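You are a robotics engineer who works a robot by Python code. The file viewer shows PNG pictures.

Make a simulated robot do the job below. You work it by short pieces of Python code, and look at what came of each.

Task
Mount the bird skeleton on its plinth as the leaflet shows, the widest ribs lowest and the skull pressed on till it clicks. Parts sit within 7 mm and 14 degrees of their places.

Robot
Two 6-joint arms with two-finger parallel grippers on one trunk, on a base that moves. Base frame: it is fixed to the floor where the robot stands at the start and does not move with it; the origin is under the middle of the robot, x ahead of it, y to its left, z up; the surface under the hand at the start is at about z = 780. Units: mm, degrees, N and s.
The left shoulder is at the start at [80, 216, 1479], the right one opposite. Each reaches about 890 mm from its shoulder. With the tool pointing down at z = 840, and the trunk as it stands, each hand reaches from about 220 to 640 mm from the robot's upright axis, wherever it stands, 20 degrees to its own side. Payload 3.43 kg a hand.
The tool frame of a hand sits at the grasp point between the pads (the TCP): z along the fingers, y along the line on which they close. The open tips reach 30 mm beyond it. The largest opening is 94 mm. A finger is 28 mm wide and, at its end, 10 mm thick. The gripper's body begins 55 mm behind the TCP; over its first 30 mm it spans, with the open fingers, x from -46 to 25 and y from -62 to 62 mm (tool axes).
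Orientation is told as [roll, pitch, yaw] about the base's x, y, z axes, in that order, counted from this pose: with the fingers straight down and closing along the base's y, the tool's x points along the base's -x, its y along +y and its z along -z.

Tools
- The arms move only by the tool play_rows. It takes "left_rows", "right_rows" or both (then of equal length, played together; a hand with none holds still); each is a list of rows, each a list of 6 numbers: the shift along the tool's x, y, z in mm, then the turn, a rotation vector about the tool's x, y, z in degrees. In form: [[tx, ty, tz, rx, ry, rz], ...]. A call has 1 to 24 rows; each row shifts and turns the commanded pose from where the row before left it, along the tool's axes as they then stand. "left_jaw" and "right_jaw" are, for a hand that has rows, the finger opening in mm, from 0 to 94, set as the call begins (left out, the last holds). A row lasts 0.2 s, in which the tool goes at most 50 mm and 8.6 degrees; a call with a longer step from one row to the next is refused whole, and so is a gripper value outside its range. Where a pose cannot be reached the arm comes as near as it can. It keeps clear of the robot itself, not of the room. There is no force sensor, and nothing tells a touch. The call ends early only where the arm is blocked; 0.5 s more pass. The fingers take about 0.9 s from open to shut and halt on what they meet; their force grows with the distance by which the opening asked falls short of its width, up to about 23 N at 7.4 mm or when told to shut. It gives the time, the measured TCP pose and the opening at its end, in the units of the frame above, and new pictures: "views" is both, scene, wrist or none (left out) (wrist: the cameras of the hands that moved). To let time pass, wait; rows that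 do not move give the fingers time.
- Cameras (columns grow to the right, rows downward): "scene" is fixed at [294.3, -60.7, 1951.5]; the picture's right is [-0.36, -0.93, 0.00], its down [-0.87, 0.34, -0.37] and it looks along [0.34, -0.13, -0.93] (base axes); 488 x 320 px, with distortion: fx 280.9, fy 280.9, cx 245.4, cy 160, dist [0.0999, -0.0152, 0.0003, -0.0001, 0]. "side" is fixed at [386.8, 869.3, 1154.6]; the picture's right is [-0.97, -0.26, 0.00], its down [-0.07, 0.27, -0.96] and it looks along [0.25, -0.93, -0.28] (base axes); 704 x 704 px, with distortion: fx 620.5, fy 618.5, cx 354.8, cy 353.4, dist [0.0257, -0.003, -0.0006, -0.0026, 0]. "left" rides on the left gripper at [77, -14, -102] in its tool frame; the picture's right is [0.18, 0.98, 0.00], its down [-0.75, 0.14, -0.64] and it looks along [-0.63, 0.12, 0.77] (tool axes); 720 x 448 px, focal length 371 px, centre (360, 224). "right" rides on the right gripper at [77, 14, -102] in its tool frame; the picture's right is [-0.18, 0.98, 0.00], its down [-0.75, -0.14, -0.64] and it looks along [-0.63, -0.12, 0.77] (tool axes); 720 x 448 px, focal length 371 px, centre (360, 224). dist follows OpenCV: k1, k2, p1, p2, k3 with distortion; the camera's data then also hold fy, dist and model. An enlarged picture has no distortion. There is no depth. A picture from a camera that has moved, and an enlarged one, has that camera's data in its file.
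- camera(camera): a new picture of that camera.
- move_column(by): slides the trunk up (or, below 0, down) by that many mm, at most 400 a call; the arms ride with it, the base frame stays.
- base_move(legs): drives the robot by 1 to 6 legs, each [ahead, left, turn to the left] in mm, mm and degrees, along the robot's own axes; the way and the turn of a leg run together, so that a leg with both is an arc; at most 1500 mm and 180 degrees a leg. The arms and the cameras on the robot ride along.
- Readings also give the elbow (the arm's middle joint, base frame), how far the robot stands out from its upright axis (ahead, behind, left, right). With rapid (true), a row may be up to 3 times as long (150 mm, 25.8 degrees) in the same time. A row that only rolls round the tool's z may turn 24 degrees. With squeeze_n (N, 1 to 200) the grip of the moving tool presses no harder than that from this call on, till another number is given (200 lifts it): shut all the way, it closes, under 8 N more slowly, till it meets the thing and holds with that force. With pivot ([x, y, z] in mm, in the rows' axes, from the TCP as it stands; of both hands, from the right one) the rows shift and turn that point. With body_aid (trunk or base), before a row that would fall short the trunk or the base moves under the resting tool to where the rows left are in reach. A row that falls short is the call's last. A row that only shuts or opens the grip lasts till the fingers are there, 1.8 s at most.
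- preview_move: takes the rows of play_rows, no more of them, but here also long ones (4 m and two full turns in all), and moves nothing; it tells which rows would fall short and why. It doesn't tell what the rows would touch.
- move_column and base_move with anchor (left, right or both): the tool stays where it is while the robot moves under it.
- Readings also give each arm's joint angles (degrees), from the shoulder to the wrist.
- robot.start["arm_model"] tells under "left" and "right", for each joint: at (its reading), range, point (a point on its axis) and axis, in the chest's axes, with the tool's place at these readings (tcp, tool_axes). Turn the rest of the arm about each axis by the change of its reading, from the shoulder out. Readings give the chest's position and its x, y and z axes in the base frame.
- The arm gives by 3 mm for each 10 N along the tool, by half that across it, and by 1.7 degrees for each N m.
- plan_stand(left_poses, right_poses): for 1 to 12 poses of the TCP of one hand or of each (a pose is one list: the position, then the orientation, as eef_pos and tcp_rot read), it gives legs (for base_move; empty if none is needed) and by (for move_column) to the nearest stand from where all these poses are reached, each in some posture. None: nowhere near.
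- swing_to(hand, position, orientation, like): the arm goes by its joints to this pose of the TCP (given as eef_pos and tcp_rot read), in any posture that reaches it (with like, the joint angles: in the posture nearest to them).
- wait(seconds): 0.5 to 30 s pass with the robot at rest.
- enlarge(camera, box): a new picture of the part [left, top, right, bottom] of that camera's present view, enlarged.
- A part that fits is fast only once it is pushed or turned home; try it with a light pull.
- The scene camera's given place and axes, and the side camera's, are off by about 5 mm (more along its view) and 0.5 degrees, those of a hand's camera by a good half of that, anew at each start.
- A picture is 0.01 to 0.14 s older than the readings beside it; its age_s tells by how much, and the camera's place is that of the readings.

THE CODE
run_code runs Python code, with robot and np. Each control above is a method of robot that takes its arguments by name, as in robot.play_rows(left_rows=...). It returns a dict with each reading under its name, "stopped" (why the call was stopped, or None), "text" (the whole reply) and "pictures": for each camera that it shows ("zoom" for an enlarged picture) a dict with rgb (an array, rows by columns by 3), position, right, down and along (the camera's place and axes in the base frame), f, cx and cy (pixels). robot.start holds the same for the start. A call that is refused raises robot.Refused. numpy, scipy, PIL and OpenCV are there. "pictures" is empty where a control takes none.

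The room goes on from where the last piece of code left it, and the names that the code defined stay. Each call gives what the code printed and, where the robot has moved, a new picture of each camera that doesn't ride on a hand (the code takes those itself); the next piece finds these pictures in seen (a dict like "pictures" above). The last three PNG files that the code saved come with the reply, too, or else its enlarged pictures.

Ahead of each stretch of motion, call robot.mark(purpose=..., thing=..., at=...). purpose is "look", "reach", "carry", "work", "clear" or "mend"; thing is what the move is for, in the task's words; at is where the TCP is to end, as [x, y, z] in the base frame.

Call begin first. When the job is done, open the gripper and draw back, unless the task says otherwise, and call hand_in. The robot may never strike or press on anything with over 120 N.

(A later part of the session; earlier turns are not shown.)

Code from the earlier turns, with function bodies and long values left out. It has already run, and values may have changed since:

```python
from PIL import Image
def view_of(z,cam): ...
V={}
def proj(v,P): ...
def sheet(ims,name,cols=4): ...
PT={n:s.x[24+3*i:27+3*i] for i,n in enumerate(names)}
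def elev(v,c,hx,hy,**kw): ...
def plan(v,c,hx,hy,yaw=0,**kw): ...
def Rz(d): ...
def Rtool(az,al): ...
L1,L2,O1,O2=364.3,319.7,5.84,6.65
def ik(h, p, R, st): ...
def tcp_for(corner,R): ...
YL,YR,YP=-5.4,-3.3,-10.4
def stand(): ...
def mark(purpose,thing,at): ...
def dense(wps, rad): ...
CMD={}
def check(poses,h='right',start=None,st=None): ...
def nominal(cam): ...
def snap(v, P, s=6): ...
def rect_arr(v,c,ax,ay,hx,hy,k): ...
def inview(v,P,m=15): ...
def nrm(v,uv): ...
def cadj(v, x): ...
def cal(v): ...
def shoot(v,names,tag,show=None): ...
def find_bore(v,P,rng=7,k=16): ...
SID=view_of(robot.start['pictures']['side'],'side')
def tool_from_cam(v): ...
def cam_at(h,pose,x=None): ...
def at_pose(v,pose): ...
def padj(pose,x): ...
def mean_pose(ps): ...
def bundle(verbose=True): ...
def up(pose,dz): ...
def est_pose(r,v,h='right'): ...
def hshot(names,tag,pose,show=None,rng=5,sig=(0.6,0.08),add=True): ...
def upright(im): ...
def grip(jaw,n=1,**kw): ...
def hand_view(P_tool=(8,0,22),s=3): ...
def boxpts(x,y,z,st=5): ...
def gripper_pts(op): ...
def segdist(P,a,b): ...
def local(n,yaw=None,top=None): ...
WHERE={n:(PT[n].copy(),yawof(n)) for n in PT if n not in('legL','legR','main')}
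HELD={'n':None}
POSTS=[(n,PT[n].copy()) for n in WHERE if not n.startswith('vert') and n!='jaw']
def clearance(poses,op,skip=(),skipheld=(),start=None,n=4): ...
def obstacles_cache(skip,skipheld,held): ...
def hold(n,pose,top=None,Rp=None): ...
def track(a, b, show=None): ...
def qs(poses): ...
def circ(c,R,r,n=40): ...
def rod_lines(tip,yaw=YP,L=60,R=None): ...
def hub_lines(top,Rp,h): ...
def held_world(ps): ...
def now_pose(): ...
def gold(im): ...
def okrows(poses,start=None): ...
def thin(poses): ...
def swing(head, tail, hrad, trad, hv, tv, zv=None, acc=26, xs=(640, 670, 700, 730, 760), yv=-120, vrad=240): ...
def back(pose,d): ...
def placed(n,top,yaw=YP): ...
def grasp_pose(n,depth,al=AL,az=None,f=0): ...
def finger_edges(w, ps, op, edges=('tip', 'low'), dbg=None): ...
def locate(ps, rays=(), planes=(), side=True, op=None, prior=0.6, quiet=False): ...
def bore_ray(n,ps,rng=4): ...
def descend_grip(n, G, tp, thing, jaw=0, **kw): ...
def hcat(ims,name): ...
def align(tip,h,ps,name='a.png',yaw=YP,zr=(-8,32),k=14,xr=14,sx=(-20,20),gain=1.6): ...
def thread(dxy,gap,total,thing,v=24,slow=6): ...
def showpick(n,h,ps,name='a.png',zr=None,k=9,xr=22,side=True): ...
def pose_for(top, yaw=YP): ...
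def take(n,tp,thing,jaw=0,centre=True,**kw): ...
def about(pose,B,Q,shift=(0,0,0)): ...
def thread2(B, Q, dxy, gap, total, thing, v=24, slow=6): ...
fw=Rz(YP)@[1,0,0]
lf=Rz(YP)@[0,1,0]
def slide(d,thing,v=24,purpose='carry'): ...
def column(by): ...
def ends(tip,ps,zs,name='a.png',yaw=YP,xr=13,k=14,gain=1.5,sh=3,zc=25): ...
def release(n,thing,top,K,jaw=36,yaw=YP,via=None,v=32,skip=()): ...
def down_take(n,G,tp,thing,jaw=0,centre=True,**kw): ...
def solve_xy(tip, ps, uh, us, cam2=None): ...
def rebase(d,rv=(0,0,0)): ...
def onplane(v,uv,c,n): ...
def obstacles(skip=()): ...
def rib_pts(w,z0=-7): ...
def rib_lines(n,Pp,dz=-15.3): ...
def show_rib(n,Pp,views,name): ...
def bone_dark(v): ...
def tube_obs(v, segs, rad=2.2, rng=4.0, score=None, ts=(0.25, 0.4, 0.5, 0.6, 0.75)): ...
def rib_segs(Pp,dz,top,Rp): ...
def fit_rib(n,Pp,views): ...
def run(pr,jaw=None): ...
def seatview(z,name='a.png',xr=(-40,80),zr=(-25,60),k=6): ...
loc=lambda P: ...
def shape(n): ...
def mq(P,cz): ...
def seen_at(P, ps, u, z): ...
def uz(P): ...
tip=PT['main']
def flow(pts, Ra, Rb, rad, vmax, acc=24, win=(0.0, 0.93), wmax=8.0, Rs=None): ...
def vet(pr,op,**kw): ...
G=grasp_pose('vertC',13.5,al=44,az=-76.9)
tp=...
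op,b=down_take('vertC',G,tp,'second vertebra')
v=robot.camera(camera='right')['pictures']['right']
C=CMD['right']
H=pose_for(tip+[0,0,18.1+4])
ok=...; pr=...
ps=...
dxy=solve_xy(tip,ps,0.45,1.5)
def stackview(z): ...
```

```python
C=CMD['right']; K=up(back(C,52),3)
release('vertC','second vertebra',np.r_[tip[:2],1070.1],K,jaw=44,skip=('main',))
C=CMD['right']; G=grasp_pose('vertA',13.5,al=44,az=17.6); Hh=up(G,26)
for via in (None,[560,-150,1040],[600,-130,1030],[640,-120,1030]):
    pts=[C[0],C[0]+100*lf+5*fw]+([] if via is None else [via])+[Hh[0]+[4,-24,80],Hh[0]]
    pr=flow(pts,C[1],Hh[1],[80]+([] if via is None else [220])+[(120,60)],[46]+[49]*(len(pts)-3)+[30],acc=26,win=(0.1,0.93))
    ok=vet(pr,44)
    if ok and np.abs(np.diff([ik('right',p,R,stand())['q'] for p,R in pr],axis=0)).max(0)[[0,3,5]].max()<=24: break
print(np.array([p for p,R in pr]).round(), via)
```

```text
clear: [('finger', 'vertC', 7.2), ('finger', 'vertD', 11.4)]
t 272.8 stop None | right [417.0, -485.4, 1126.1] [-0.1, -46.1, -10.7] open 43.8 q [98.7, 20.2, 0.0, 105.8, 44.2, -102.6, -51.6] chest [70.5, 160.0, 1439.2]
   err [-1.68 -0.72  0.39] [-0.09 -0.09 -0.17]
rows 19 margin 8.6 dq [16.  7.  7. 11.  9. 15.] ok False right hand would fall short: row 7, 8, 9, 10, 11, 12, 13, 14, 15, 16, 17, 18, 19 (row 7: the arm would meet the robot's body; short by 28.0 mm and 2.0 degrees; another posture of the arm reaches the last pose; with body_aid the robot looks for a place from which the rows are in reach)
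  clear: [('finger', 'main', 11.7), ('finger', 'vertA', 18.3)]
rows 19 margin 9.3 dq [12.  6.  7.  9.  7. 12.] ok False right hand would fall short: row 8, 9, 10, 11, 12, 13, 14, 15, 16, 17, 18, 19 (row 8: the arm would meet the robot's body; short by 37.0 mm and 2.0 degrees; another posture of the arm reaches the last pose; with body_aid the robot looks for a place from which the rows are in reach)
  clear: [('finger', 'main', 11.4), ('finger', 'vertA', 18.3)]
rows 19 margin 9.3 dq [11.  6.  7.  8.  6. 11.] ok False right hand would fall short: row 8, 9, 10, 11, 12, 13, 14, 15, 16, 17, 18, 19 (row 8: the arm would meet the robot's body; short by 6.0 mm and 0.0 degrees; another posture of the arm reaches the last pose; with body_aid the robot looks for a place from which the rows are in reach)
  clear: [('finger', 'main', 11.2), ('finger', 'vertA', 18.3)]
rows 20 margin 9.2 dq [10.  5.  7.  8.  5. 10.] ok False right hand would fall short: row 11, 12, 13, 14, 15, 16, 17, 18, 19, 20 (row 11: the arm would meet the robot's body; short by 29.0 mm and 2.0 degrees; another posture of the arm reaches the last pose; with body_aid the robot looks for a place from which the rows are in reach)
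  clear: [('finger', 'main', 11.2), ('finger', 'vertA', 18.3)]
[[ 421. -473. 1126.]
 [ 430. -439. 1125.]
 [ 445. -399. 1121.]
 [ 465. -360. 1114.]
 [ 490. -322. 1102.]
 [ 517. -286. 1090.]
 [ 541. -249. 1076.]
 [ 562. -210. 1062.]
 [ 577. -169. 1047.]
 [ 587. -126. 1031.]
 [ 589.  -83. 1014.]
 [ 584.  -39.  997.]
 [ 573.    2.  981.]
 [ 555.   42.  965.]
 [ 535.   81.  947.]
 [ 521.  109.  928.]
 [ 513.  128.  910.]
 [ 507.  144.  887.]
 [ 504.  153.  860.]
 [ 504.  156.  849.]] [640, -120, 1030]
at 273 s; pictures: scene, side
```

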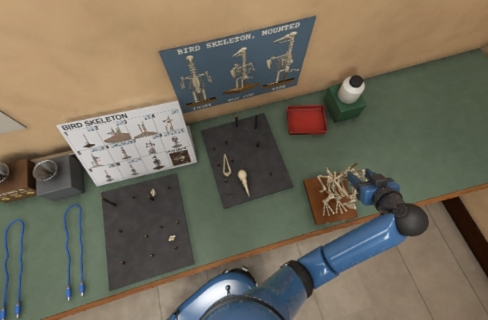

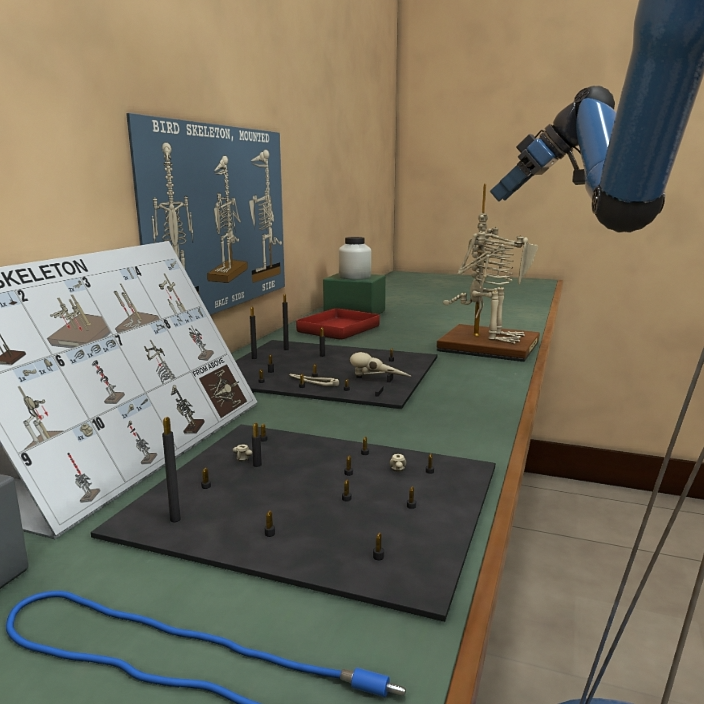

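```python
for az in (17.6,-72.4):
    G=grasp_pose('vertA',13.5 if az>0 else 15,al=44,az=az); Hh=up(G,26)
    for via in ([600,-130,1030],[660,-100,1020],[700,-80,1000],[740,-60,990]):
        pts=[C[0],C[0]+100*lf+5*fw,via,Hh[0]+[30,-14,70],Hh[0]]
        pr=flow(pts,C[1],Hh[1],[80,220,(100,50)],[46,49,49,30],acc=26,win=(0.1,0.93))
        ok,t=okrows(thin(pr+[G])); print(az,via,len(pr),ok,t[:150] if not ok else '')
print(ik('right',*up(grasp_pose('vertA',13.5,al=44,az=17.6),26),stand()))
```

```text
17.6 [600, -130, 1030] 19 False right hand would fall short: row 8, 9, 10, 11, 12, 13, 14, 15, 16, 17, 18, 19, 20 (row 8: the arm would meet the robot's body; short by 6.0 mm and 0.0
17.6 [660, -100, 1020] 20 True 
17.6 [700, -80, 1000] 20 True 
17.6 [740, -60, 990] 21 True 
-72.4 [600, -130, 1030] 19 False right hand would fall short: row 7, 8, 9, 10, 11, 12, 13, 14, 15, 16, 17, 18, 19, 20 (row 7: the arm would meet the robot's body; short by 29.0 mm and
-72.4 [660, -100, 1020] 20 True 
-72.4 [700, -80, 1000] 20 True 
-72.4 [740, -60, 990] 21 True 
{'q': array([-24.95, -21.19, 100.26, -28.  , -39.17,  39.85]), 'elbow': array([ 136.61,  -91.95, 1088.1 ]), 'wrist': array([363.28, 111.76, 991.51]), 'shoulder': array([ 208.35,  -27.48, 1439.4 ]), 'D': np.float64(493.9615206413264)}
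at 273 s; pictures: scene, side
```

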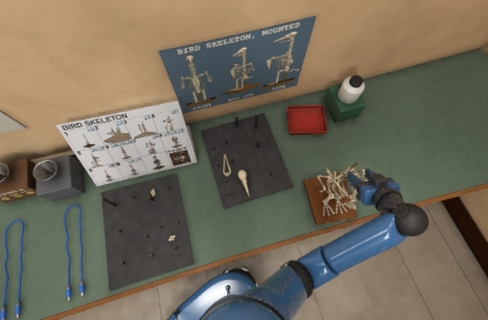

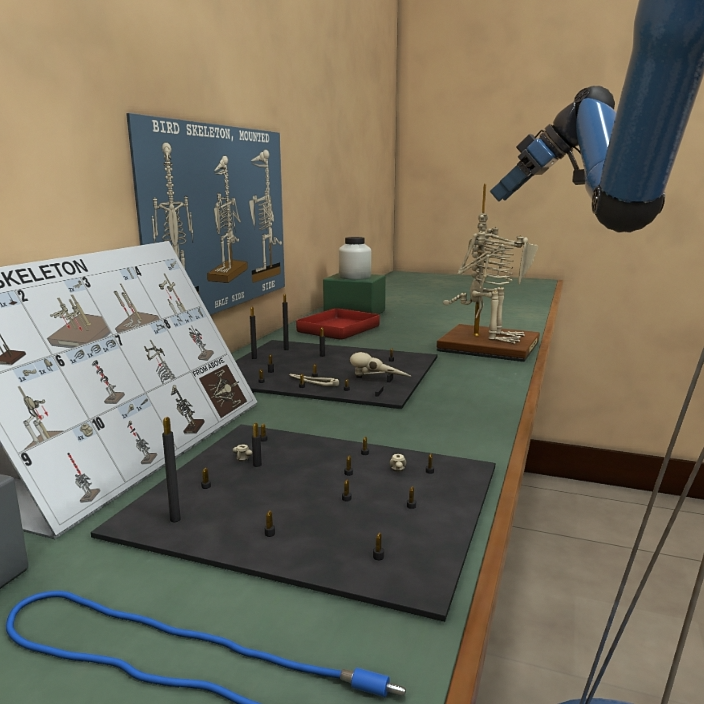

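```python
G=grasp_pose('vertA',13.5,al=44,az=17.6); Hh=up(G,26)
pts=[C[0],C[0]+100*lf-8*fw,[680,-90,1015],Hh[0]+[30,-14,70],Hh[0]]
pr=flow(pts,C[1],Hh[1],[70,220,(100,50)],[46,49,49,30],acc=26,win=(0.1,0.93))
ok=vet(pr,44); clearance([G],44,start=Hh,n=6)
if ok:
    mark('reach','third vertebra',Hh[0]); run(pr)
    ps=now_pose(); rays=bore_ray('vertA',ps); tp=locate(ps,rays); showpick('vertA',18.3,tp,k=11)
```

```text
rows 20 margin 9.1 dq [ 9.  6.  7.  8.  5. 11.] ok True 
  clear: [('finger', 'main', 14.6), ('finger', 'vertA', 18.3)]
  clear: [('finger', 'mat', 4.9), ('finger', 'vertA', 7.5), ('finger', 'post foot2', 14.8)]
t 277.1 stop None | right [503.6, 155.7, 849.6] [-0.1, -46.3, 17.5] open 43.8 q [-24.6, -21.9, 0.0, 100.9, -28.2, -38.8, 39.9] chest [70.8, 160.1, 1439.2]
   err [-0.24 -0.65  0.5 ] [ 0.02 -0.31 -0.17]
  reading [-0.24 -0.65  0.5 ] camera [-0.32 -0.94  0.86] rot [ 0.02 -0.31 -0.17] [ 0.01 -0.23 -0.25]
  bore vertA [-1.33 -0.14  0.  ] 17.8 [7.47 3.92] 0.08
  side edges [('tip', -1.4, 0.05), ('low', -0.0, 0.2)]
  located: from estimate [-0.79 -0.27  0.89] from command [-0.98 -0.8   1.34] misfit 1.5
at 277 s; pictures: scene, side, a.png
```

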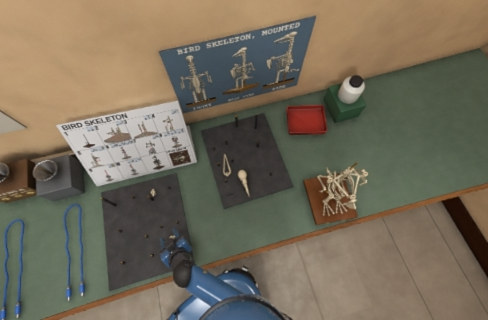

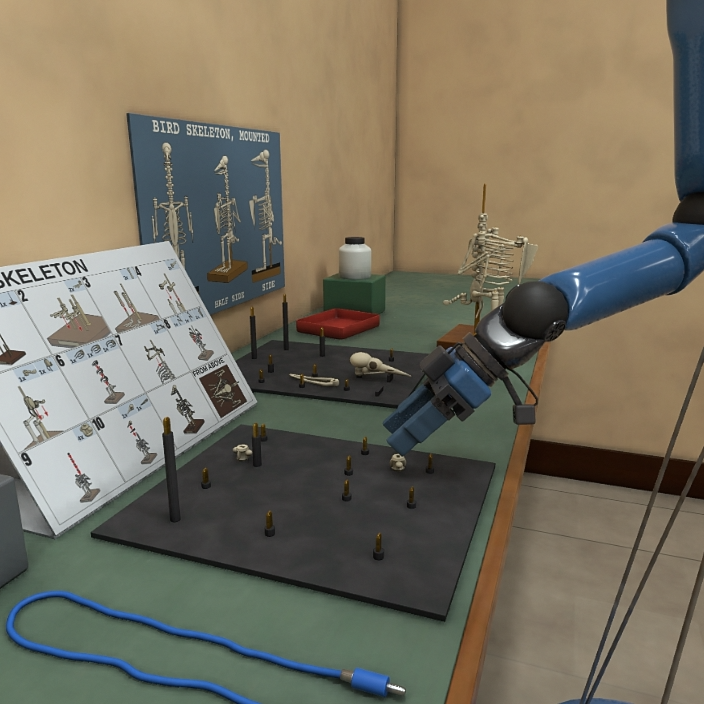

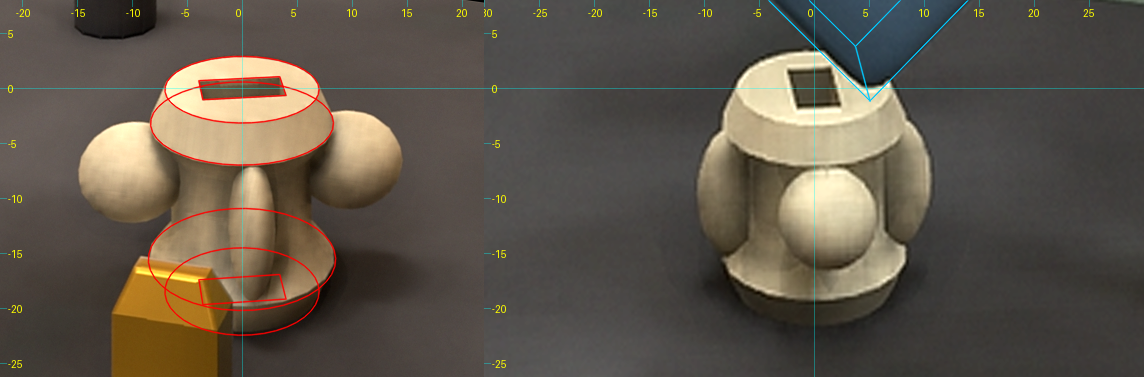

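```python
op,b=down_take('vertA',G,tp,'third vertebra'); print(op)
ps=now_pose(); showpick('vertA',18.3,(G[0],ps[1]),k=12,xr=24)
```

```text
t 278.2 stop None | right [505.2, 157.7, 823.8] [-0.1, -46.3, 17.5] open 43.8 q [-24.5, -20.2, 0.0, 94.6, -31.1, -34.8, 43.4] chest [70.7, 160.1, 1439.2]
   err [0.37 0.55 2.04] [ 0.02 -0.31 -0.17]
t 279.2 stop None | right [505.4, 157.9, 823.3] [-0.1, -46.3, 17.5] open 28.0 q [-24.5, -20.1, 0.0, 94.4, -31.1, -34.7, 43.6] chest [70.6, 160.1, 1439.2]
   err [0.57 0.75 1.54] [ 0.02 -0.31 -0.17]
held vertA [ 4.29 -0.   20.62]
28.0
  reading [0.57 0.75 1.54] camera [-0.82  0.12  0.24] rot [ 0.02 -0.31 -0.17] [ 0.03 -0.2  -0.22]
at 279 s; pictures: scene, side, b.png, a.png
```

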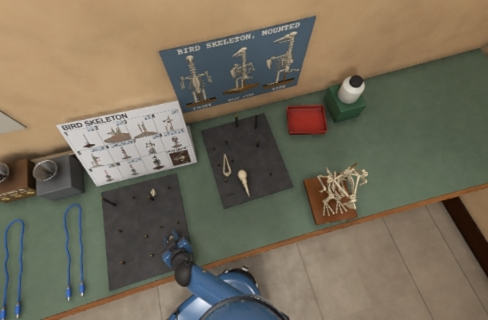

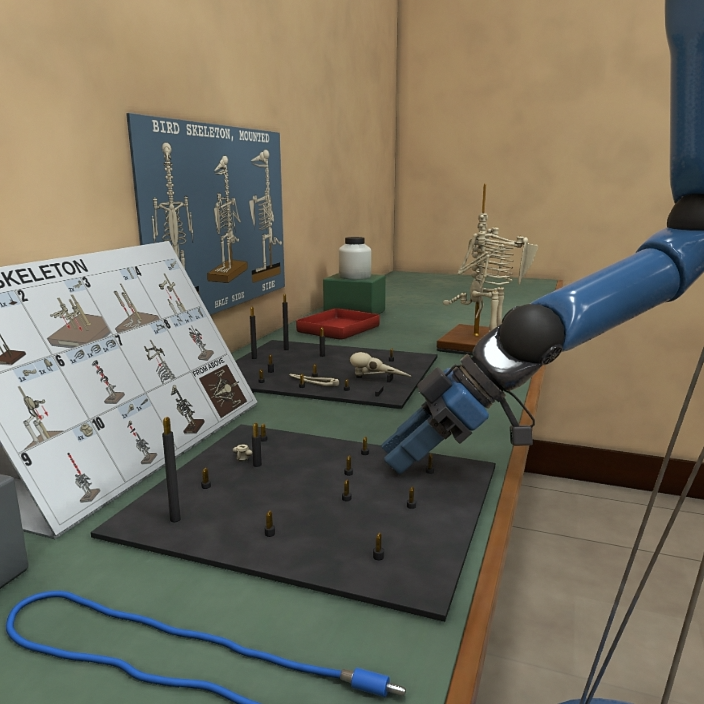

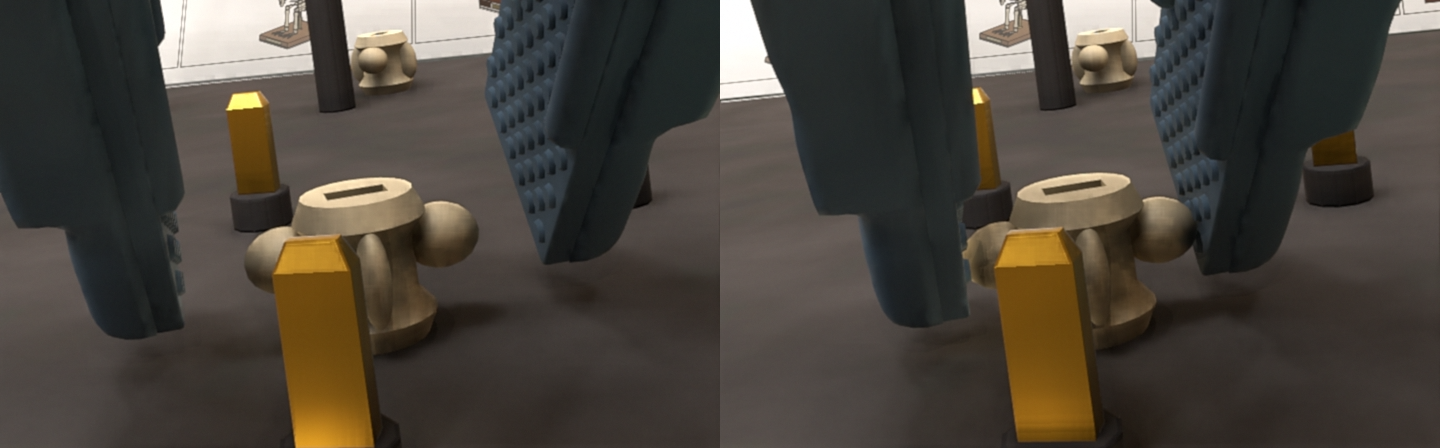

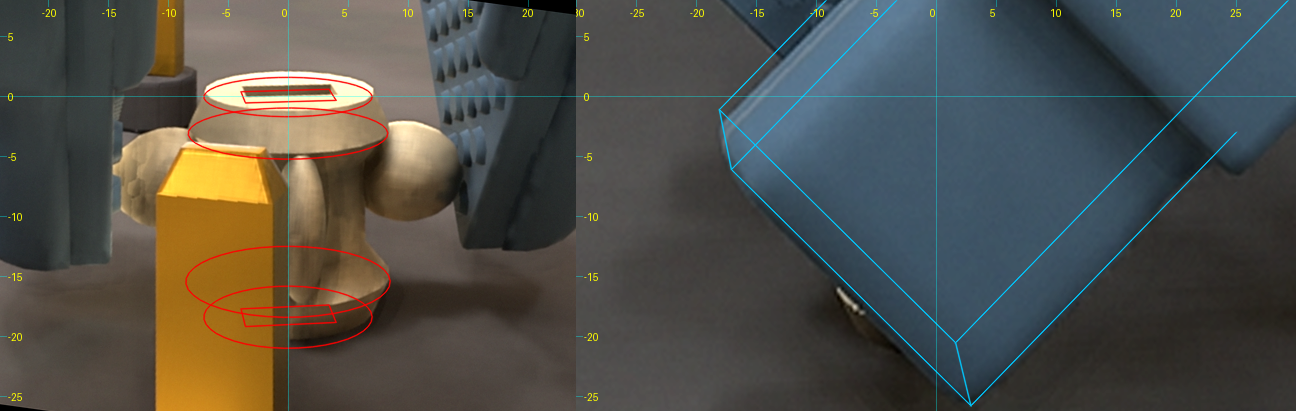

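```python
HELD['p']=HELD['p']+HELD['R0'].T@np.array([0,0,0.5]); HELD['yaw']=17.7
C=CMD['right']; H=up(pose_for(tip+[0,0,18.1+4]),[1.2,0,-0.4])
for via in ([660,-90,1020],[690,-90,1020],[720,-90,1020]):
    pr=flow([C[0],C[0]+[16,-4,80],via,H[0]+[100,85,22],H[0]],C[1],H[1],[(50,90),200,(90,80)],[44,49,49,30],acc=24,win=(0.05,0.93))
    ok=vet(pr[1:],28,start=pr[0])
    if ok: break
print(np.array([p for p,R in pr]).round())
if ok and len(pr)<=24:
    mark('carry','third vertebra to the rod',H[0]); run(pr); ps=now_pose()
    ends(tip,ps,((-10,26),),zc=10,xr=16,k=18); print(held_world(ps)[0]-tip)
```

```text
rows 21 margin 10.6 dq [10.  5.  7.  9.  5. 13.] ok True 
  clear: [('held', 'main', 2.7), ('finger', 'main', 12.0), ('held', 'mat', 18.2), ('finger', 'mat', 22.7)]
[[ 507.  157.  833.]
 [ 514.  154.  865.]
 [ 529.  135.  900.]
 [ 550.  103.  925.]
 [ 571.   65.  945.]
 [ 591.   26.  964.]
 [ 606.  -14.  984.]
 [ 617.  -55. 1004.]
 [ 624.  -97. 1026.]
 [ 625. -139. 1047.]
 [ 622. -180. 1069.]
 [ 615. -222. 1091.]
 [ 603. -262. 1113.]
 [ 590. -302. 1134.]
 [ 576. -342. 1156.]
 [ 559. -379. 1171.]
 [ 544. -404. 1178.]
 [ 526. -427. 1181.]
 [ 506. -448. 1180.]
 [ 485. -467. 1175.]
 [ 464. -484. 1171.]
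 [ 455. -492. 1169.]]
t 284.0 stop None | right [453.4, -492.8, 1167.4] [0.1, -46.1, -10.9] open 28.0 q [94.3, 25.7, 0.0, 105.7, 43.0, -104.2, -45.2] chest [70.5, 159.7, 1439.2]
   err [-1.75 -1.22 -1.29] [ 0.05 -0.11 -0.33]
  reading [-1.75 -1.22 -1.29] camera [-0.42 -1.18 -0.28] rot [ 0.05 -0.11 -0.33] [ 0.06 -0.05 -0.29]
[ 0.49 -0.83 21.19]
at 284 s; pictures: scene, side, a.png
```

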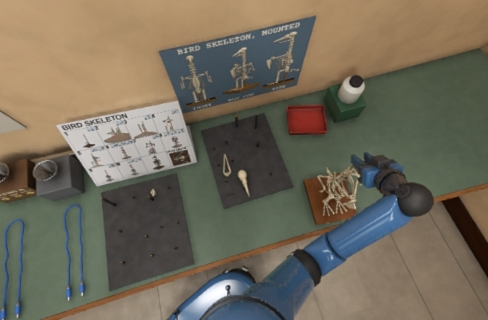

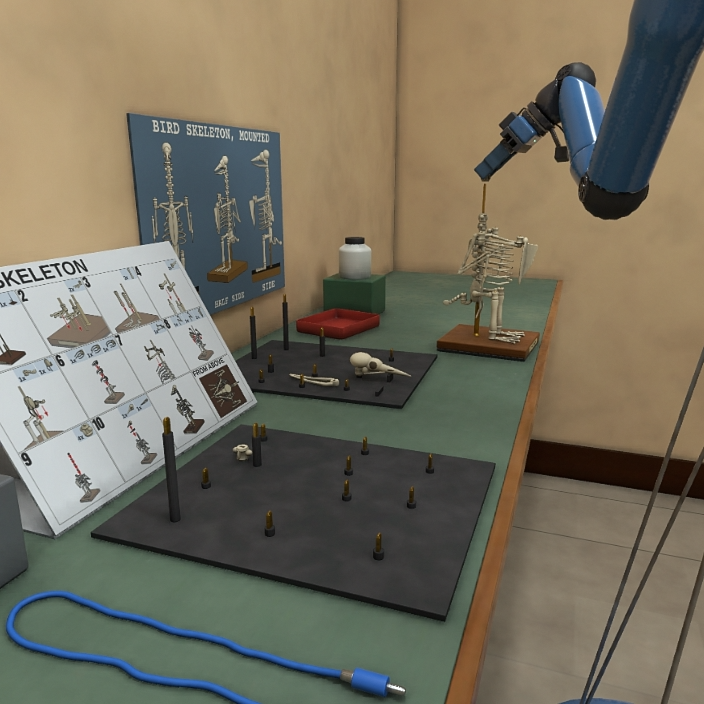

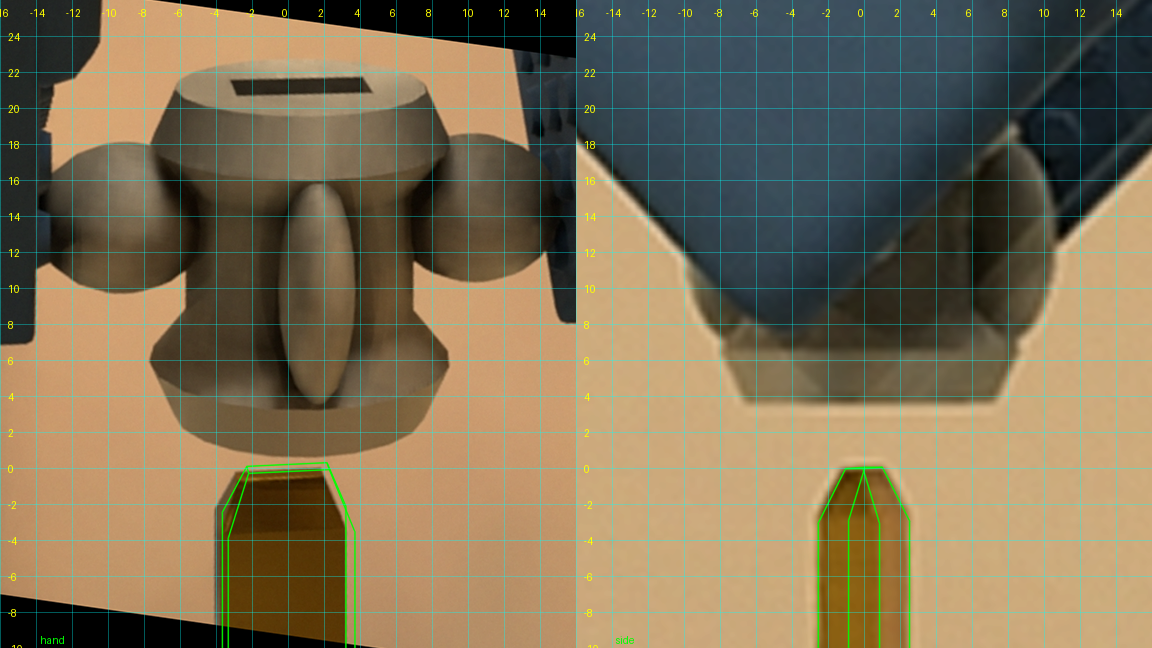

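```python
dxy=solve_xy(tip,ps,1.1,0.4)
thread2(tip+[0,0,3.7],np.eye(3),dxy,3.7,63.1,'third vertebra down the rod',v=26,slow=5)
stackview(1070.1)
```

```text
shift [0.34 1.05]
t 285.6 stop None | right [456.4, -490.9, 1105.6] [0.1, -46.1, -10.9] open 28.0 q [94.1, 20.6, 0.0, 101.0, 41.6, -96.8, -51.8] chest [70.7, 159.8, 1439.2]
   err [ 0.92 -0.37  0.01] [ 0.05 -0.11 -0.33]
  reading [ 0.92 -0.37  0.01] camera [-0.09 -1.17 -0.62] rot [ 0.05 -0.11 -0.33] [ 0.08  0.01 -0.31]
at 286 s; pictures: scene, side, a.png
```

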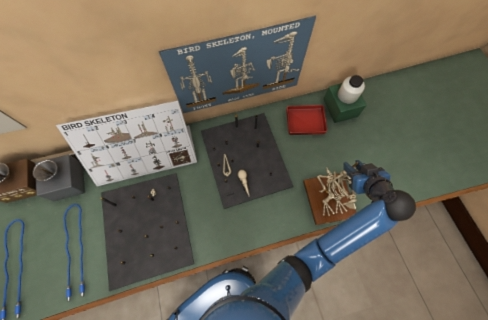

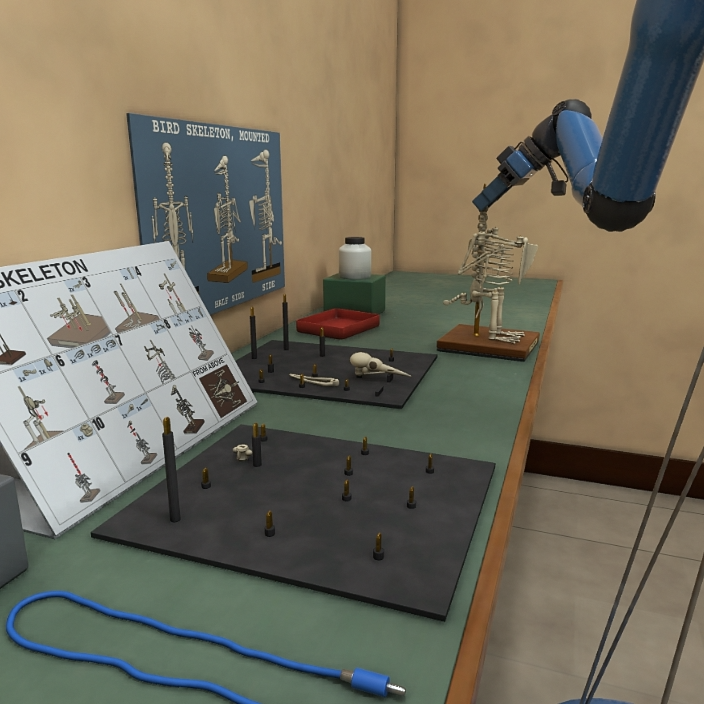

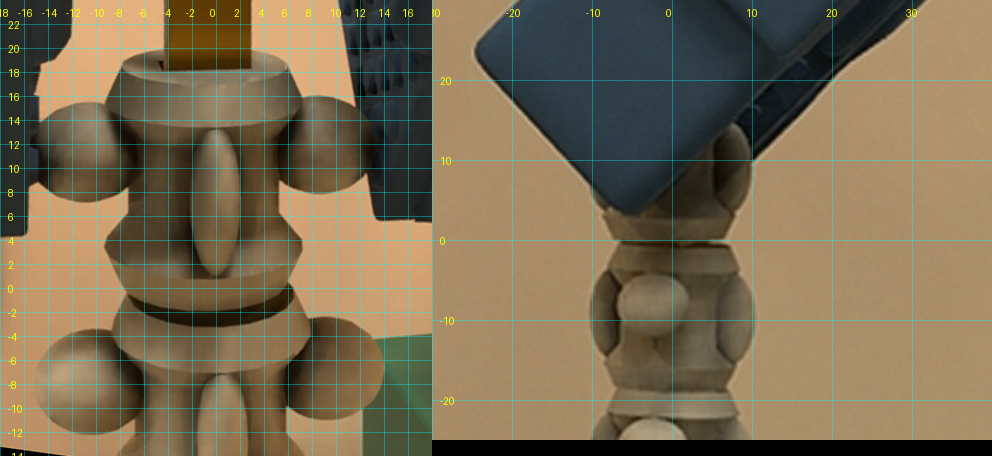

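```python
held_save=HELD['n']; HELD['n']=None
for az,op in ((-11.5,34),(78.5,42),(-101.5,42)):
    for al in (44,50,56,62):
        G=grasp_pose('vertB',14,al=al,az=az); print(az,al,mq(G,1439),end=''); clearance([G],op,start=up(G,40),n=10,skip=('vertB',))
for az in (-10.4,-100.4):
    for al in (50,56,62,70,80,90):
        R=Rtool(az,al); P=(tcp_for(PT['main']+[0,0,8],R),R)
        print('rod',az,al,[(cz,)+mq(P,cz) for cz in (1439,1508)])
HELD['n']=held_save
print(L1,L2,O1,O2); print(robot.start['text'][-1500:])
```

```text
-11.5 44 (18.5, [-11, 19, 50, -45, -40, 66])  clear: [('body', 'post pelvis', -3.9), ('finger', 'post pelvis', 3.0), ('finger', 'post shin2', 3.5), ('finger', 'mat', 4.4)]
-11.5 50 (19.0, [-9, 21, 51, -34, -44, 57])  clear: [('body', 'post pelvis', 2.5), ('finger', 'mat', 4.4), ('finger', 'post shin2', 7.2), ('finger', 'post pelvis', 11.6)]
-11.5 56 (17.9, [-8, 23, 50, -26, -48, 50])  clear: [('finger', 'mat', 4.4), ('finger', 'post shin2', 11.0), ('body', 'post pelvis', 11.4), ('finger', 'post pelvis', 20.4)]
-11.5 62 (15.2, [-6, 27, 47, -20, -51, 44])  clear: [('finger', 'mat', 4.4), ('finger', 'post shin2', 14.4), ('body', 'post pelvis', 20.4)]
78.5 44 (-99, None)  clear: [('finger', 'post shin2', 3.7), ('finger', 'mat', 4.4), ('finger', 'leaflet', 22.6)]
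78.5 50 (-99, None)  clear: [('finger', 'mat', 4.4), ('finger', 'post shin2', 7.4), ('finger', 'leaflet', 22.6)]
78.5 56 (-99, None)  clear: [('finger', 'mat', 4.4), ('finger', 'post shin2', 11.2), ('finger', 'leaflet', 22.6)]
78.5 62 (-99, None)  clear: [('finger', 'mat', 4.4), ('finger', 'post shin2', 14.7), ('finger', 'leaflet', 22.5)]
-101.5 44 (-99, None)  clear: [('finger', 'mat', 4.4), ('finger', 'post shin2', 8.9), ('body', 'leaflet', 15.0), ('cam', 'leaflet', 17.0), ('body', 'post pelvis', 17.2), ('finger', 'leaflet', 22.6), ('finger', 'post pelvis', 22.7)]
-101.5 50 (-99, None)  clear: [('finger', 'mat', 4.4), ('finger', 'post shin2', 6.9), ('body', 'post pelvis', 16.4), ('body', 'leaflet', 18.0), ('finger', 'post pelvis', 22.4), ('finger', 'leaflet', 22.6)]
-101.5 56 (-99, None)  clear: [('finger', 'mat', 4.4), ('finger', 'post shin2', 5.1), ('body', 'post pelvis', 15.9), ('body', 'leaflet', 22.0), ('finger', 'post pelvis', 22.4), ('finger', 'leaflet', 22.6)]
-101.5 62 (-99, None)  clear: [('finger', 'post shin2', 3.6), ('finger', 'mat', 4.4), ('body', 'post pelvis', 16.3), ('finger', 'leaflet', 22.6), ('finger', 'post pelvis', 22.9)]
rod -10.4 50 [(1439, 5.9, [92, 28, 106, 38, -109, -44]), (1508, 14.5, [92, 22, 101, 36, -101, -50])]
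rod -10.4 56 [(1439, 1.7, [90, 30, 104, 33, -113, -43]), (1508, 10.5, [90, 24, 100, 31, -104, -49])]
rod -10.4 62 [(1439, -2.3, [87, 33, 103, 27, -117, -43]), (1508, 6.8, [87, 27, 98, 25, -108, -48])]
rod -10.4 70 [(1439, -6.9, [84, 36, 99, 20, -122, -44]), (1508, 2.3, [84, 30, 95, 18, -113, -48])]
rod -10.4 80 [(1439, -11.5, [80, 39, 94, 10, -127, -47]), (1508, -2.4, [80, 34, 90, 9, -117, -48])]
rod -10.4 90 [(1439, -14.7, [77, 43, 87, 0, -130, -50]), (1508, -5.7, [77, 37, 83, 0, -121, -50])]
rod -100.4 50 [(1439, 9.5, [66, 25, 111, -31, -106, 34]), (1508, 19.0, [66, 19, 106, -30, -96, 40])]
rod -100.4 56 [(1439, 4.5, [68, 28, 109, -27, -111, 34]), (1508, 14.1, [68, 21, 104, -25, -101, 39])]
rod -100.4 62 [(1439, -0.1, [70, 31, 106, -22, -115, 34]), (1508, 9.5, [70, 24, 102, -21, -105, 38])]
rod -100.4 70 [(1439, -5.4, [73, 34, 102, -16, -120, 34]), (1508, 4.1, [73, 28, 98, -15, -111, 37])]
rod -100.4 80 [(1439, -10.7, [76, 39, 95, -8, -126, 36]), (1508, -1.4, [76, 33, 91, -7, -116, 37])]
rod -100.4 90 [(1439, -14.4, [79, 43, 86, 0, -129, 38]), (1508, -5.4, [79, 38, 83, 0, -120, 38])]
364.3 319.7 5.84 6.65
time: 0.0
left_eef_pos: [491.4, 61.2, 1005.0]
left_tcp_rot: [0.0, 0.0, 0.0]
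left_opening: 94.0
left_joint angles: [-20.5, 14.8, 0.0, 94.9, 0.0, -109.7, 20.5]
left_elbow: [202.0, 170.9, 1136.7]
right_eef_pos: [422.6, -336.2, 1003.6]
right_tcp_rot: [0.0, 0.0, -0.1]
right_opening: 94.0
right_joint angles: [19.4, 3.0, 0.0, 110.2, 0.0, -113.2, -19.4]
right_elbow: [132.1, -235.3, 1118.0]
trunk travel left (down, up): [-810.0, 30.0]
robot x, y, heading: [-0.4, 1.2, -0.0]
stands out: [541.0, 332.0, 306.0, 398.0]
chest position: [0.3, -0.7, 1477.4]
chest axes: [[1.0, 0.0, -0.0002], [0.0, 1.0, 0.0001], [0.0002, -0.0001, 1.0]]
at 286 s; pictures: none, as the robot has not moved
```

```python
C=CMD['right']; K=up(back(C,50),3)
release('vertA','third vertebra',np.r_[tip[:2],1087.8],K,jaw=40,skip=('main',))
C=CMD['right']; G=grasp_pose('vertB',15,al=55.5,az=-11.5); Hh=up(G,26)
for via in (None,[640,-160,1070],[680,-140,1060]):
    pts=[C[0],C[0]+100*lf-6*fw]+([] if via is None else [via])+[Hh[0]+[-14,-14,90],Hh[0]]
    pr=flow(pts,C[1],Hh[1],[70]+([] if via is None else [200])+[(120,60)],[46]+[49]*(len(pts)-3)+[30],acc=26,win=(0.2,0.9))
    ok=vet(pr,34)
    if ok: break
print(np.array([p for p,R in pr]).round(), via)
if ok:
    mark('reach','fourth vertebra',Hh[0]); run(pr,jaw=34)
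    ps=now_pose(); rays=bore_ray('vertB',ps); tp=locate(ps,rays); showpick('vertB',18.3,tp,k=11)
```

```text
clear: [('finger', 'vertA', 4.1), ('finger', 'vertC', 9.9)]
t 288.0 stop None | right [420.1, -483.7, 1143.0] [0.0, -45.9, -10.4] open 39.9 q [98.5, 21.7, 0.0, 107.0, 44.6, -104.7, -49.7] chest [70.7, 159.9, 1439.2]
   err [-0.02  0.28 -0.32] [0.02 0.1  0.1 ]
rows 20 margin 9.0 dq [11.  6.  9.  8.  6.  9.] ok True 
  clear: [('finger', 'main', 13.6), ('finger', 'vertB', 15.7)]
[[ 422. -471. 1143.]
 [ 427. -434. 1143.]
 [ 438. -390. 1138.]
 [ 455. -348. 1128.]
 [ 478. -307. 1113.]
 [ 501. -268. 1097.]
 [ 524. -228. 1081.]
 [ 548. -188. 1066.]
 [ 571. -149. 1050.]
 [ 594. -109. 1034.]
 [ 617.  -69. 1019.]
 [ 641.  -29. 1003.]
 [ 664.   10.  987.]
 [ 687.   50.  971.]
 [ 709.   85.  952.]
 [ 722.  108.  936.]
 [ 734.  126.  916.]
 [ 743.  138.  890.]
 [ 747.  144.  862.]
 [ 749.  146.  849.]] None
t 292.4 stop None | right [749.6, 146.1, 848.9] [-0.1, -34.6, -11.4] open 34.0 q [-7.4, 20.5, 0.0, 59.1, -24.7, -53.1, 46.2] chest [71.0, 160.2, 1439.2]
   err [ 0.25  0.58 -0.46] [-0.1  -0.08  0.04]
  reading [ 0.25  0.58 -0.46] camera [-0.88  0.46  0.52] rot [-0.1  -0.08  0.04] [-0.01 -0.15 -0.07]
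  bore vertB [506.71 365.17   0.  ] -48.6 [1246.24  138.26] 0.29
  side edges [('tip', -0.7, 0.02), ('low', -0.45, 0.19)]
  located: from estimate [-0.   -0.22  0.72] from command [-0.21  0.13  0.74] misfit 1.2
at 292 s; pictures: scene, side, a.png
```

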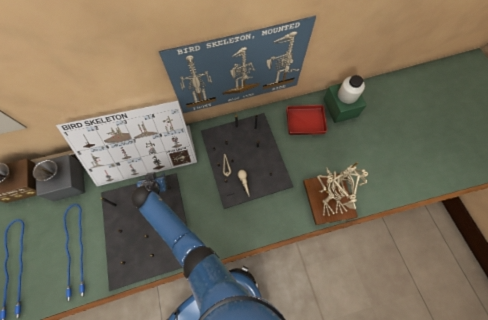

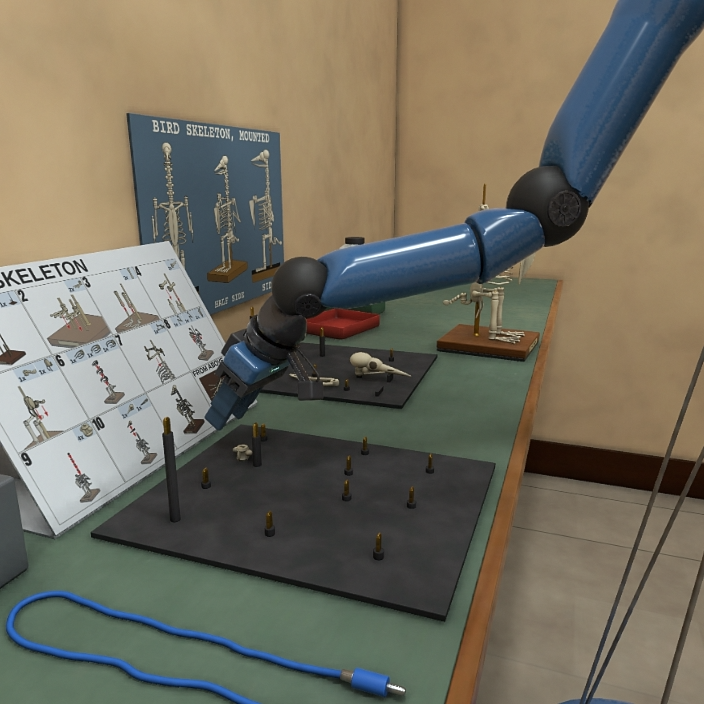

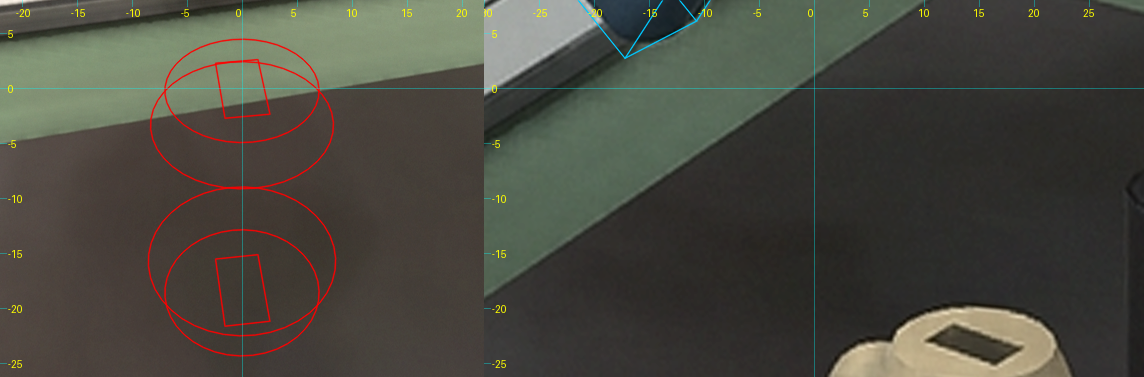

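```python
print(PT['vertB'],WHERE['vertB'])
v=robot.camera(camera='right')['pictures']['right']; Image.fromarray(v['rgb']).rotate(180).resize((1440,896),Image.LANCZOS).save('a.png')
top=WHERE['vertB'][0]; ws=cal(snap(cal(SID),top+[0,30,0],5))
d=top-ws['p']; d[2]=0; d/=np.linalg.norm(d); Q=top+14.6*np.cross(d,[0,0,1.])+[0,0,-23.3]; r=Q-ws['p']; Pn=ws['p']+r*(805.6-ws['p'][2])/r[2]; print(Pn)
plan(ws,Pn,(-60,60),(-60,60),k=6,step=10,grid=True,gain=1.4).save('b.png')
print(find_bore(ws,Pn,7))
```

```text
[754.7  144.44 805.71] (array([754.7 , 144.44, 805.71]), 78.5)
[719.38 183.44 805.6 ]
(array([719.4 , 183.47, 805.6 ]), np.float64(79.23948753567073), array([7.55, 4.04]), 0.05929716264782855)
at 292 s; pictures: a.png, b.png
```

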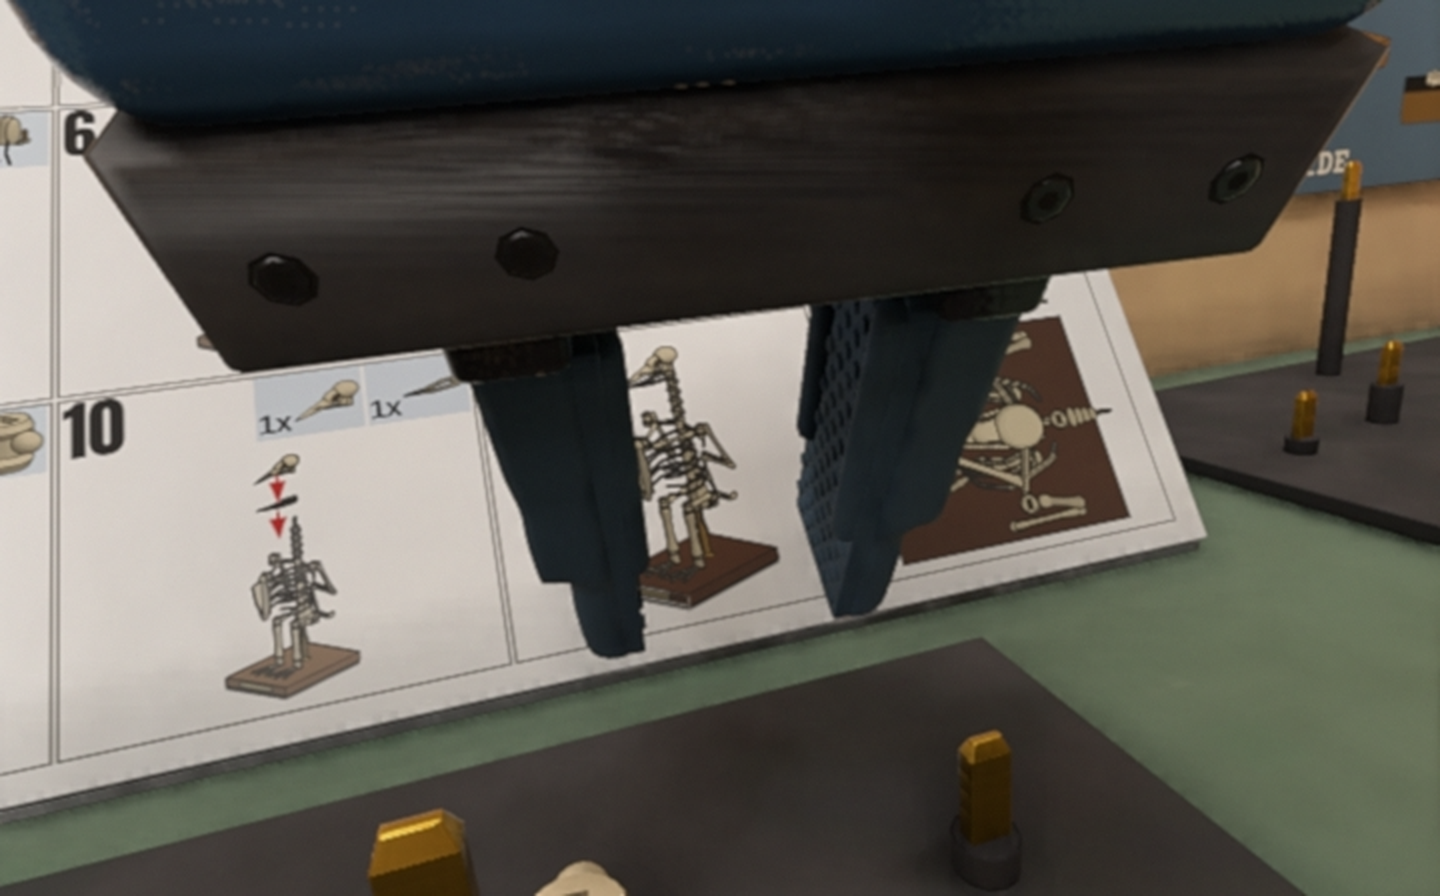

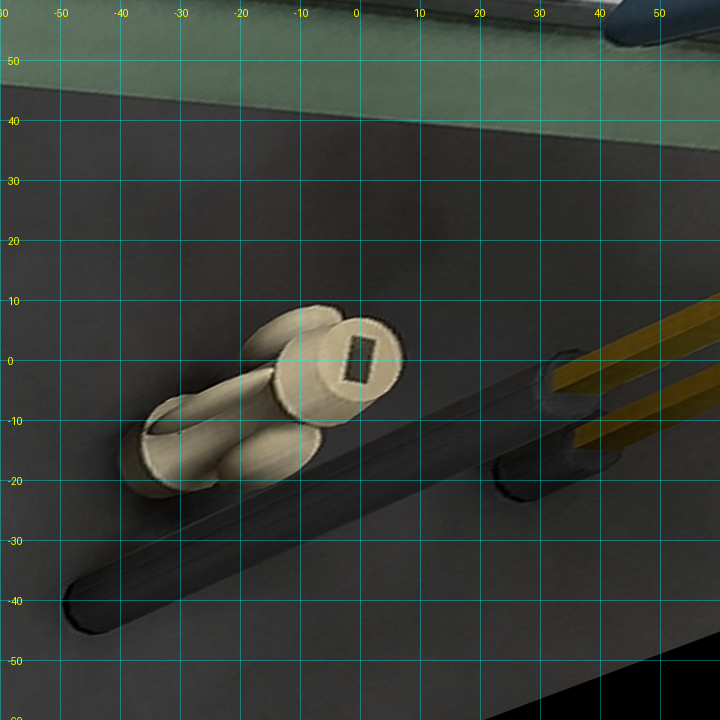

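```python
s0=robot.start['pictures']; 
a=Image.fromarray(s0['side']['rgb']).crop((190,390,310,490)).resize((600,500),Image.LANCZOS); b=Image.fromarray(seen['side']['rgb']).crop((190,390,310,490)).resize((600,500),Image.LANCZOS)
hcat([a,b],'a.png')
a=Image.fromarray(s0['scene']['rgb']).crop((125,165,195,225)).resize((560,480),Image.LANCZOS)
hcat([a],'b.png'); print(list(V.keys()))
```

```text
['scene0', 'side0', 'left0', 'right0', 'side1', 'r1vertC', 'r1jaw', 'r1thigh2', 'r1shoulder', 'l1thigh1', 'l1ribW', 'l1ribN', 'l1pelvis', 'sc1foot2', 'sc1vertA', 'scpl', 'right1', 'r2foot2', 'r2vertA', 'r2foot1', 'r2thigh1', 'r2ribW', 'sidetip', 'sidef', 'r3foot2', 'r3vertA', 'r3foot1', 'r4foot1', 'sidepel', 'scpel', 'sideW', 'scW', 'sideSh', 'scSh', 'sidewingA', 'scwingA', 'sidewingB', 'scwingB', 'sidebr', 'scbr', 'sideP', 'scP', 'C_hover', 'jaw_C1', 'jaw_C2', 'C_grasp']
at 292 s; pictures: a.png, b.png
```

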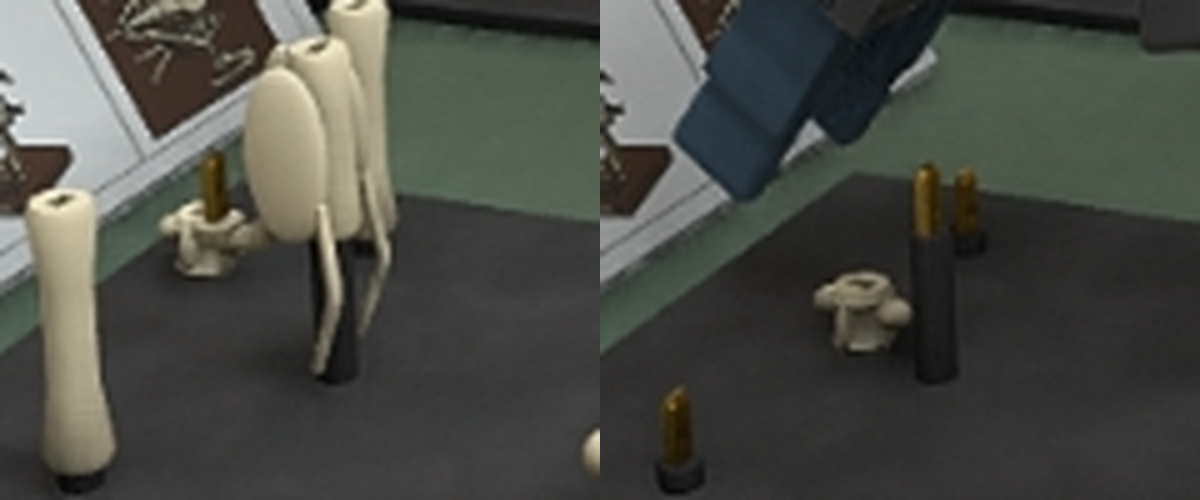

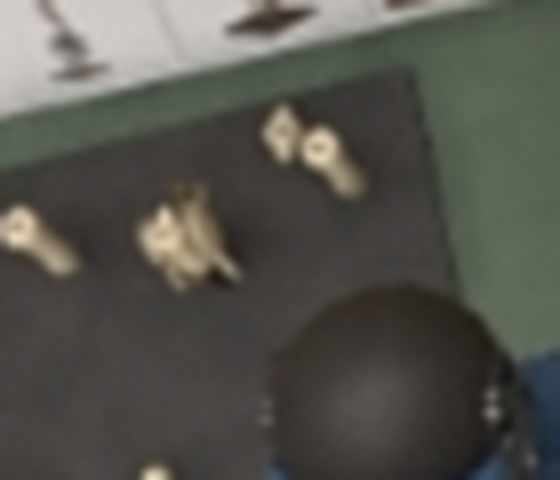

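```python
old=WHERE['vertB'][0].copy(); ims=[]
for k in ['side0','side1','sidepel','scpel','r2vertA','r3vertA','r4foot1','scwingA','sidewingA']:
    v=V[k]
    try:
        vv=cal(v) if v['cam'] in('side','scene') else v
        uv=np.ravel(proj(vv,old)); h_,w_=v['rgb'].shape[:2]
        if 0<uv[0]<w_ and 0<uv[1]<h_: ims.append(plan(vv,old,(-60,40),(-60,40),k=3,step=20,label=k,gain=1.4))
    except Exception as e: print(k,e)
sheet(ims,'a.png',cols=4)
WHERE['vertB']=(np.array([719.4,183.47,805.6]),79.2)
post=dict(POSTS)['pelvis']; print(post)
C=CMD['right']; G=grasp_pose('vertB',15,al=73,az=-10.8,f=-1.5); Hh=up(G,24)
print(mq(G,1439),mq(Hh,1439))
pr=flow([C[0],(C[0]+Hh[0])/2+[6,4,6],Hh[0]],C[1],Hh[1],[30],26,acc=16,win=(0,0.85))
vet(pr,34); clearance([G],34,start=Hh,n=8); clearance([G],14.5,start=G,skip=('vertB',))
R=Rz(YP-79.2)@G[1]; P=(tcp_for(PT['main']+[0,0,7.3]+1.5*lf,R),R); print(mq(P,1507))
```

```text
[694.81 194.7  878.47]
(13.2, [-9, 30, 44, -12, -61, 41]) (20.7, [-9, 27, 53, -11, -67, 40])
rows 5 margin 20.2 dq [1. 3. 3. 6. 5. 4.] ok True 
  clear: [('finger', 'post pelvis', 13.5), ('finger', 'vertB', 13.6), ('finger', 'post shin2', 22.6)]
  clear: [('finger', 'mat', 3.3), ('finger', 'vertB', 8.5), ('finger', 'post pelvis', 8.6), ('body', 'post pelvis', 20.4)]
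  clear: [('finger', 'post pelvis', 2.9), ('finger', 'mat', 3.3), ('body', 'post pelvis', 20.4)]
(2.1, [74, 30, 96, -13, -113, 37])
at 292 s; pictures: scene, side, a.png
```

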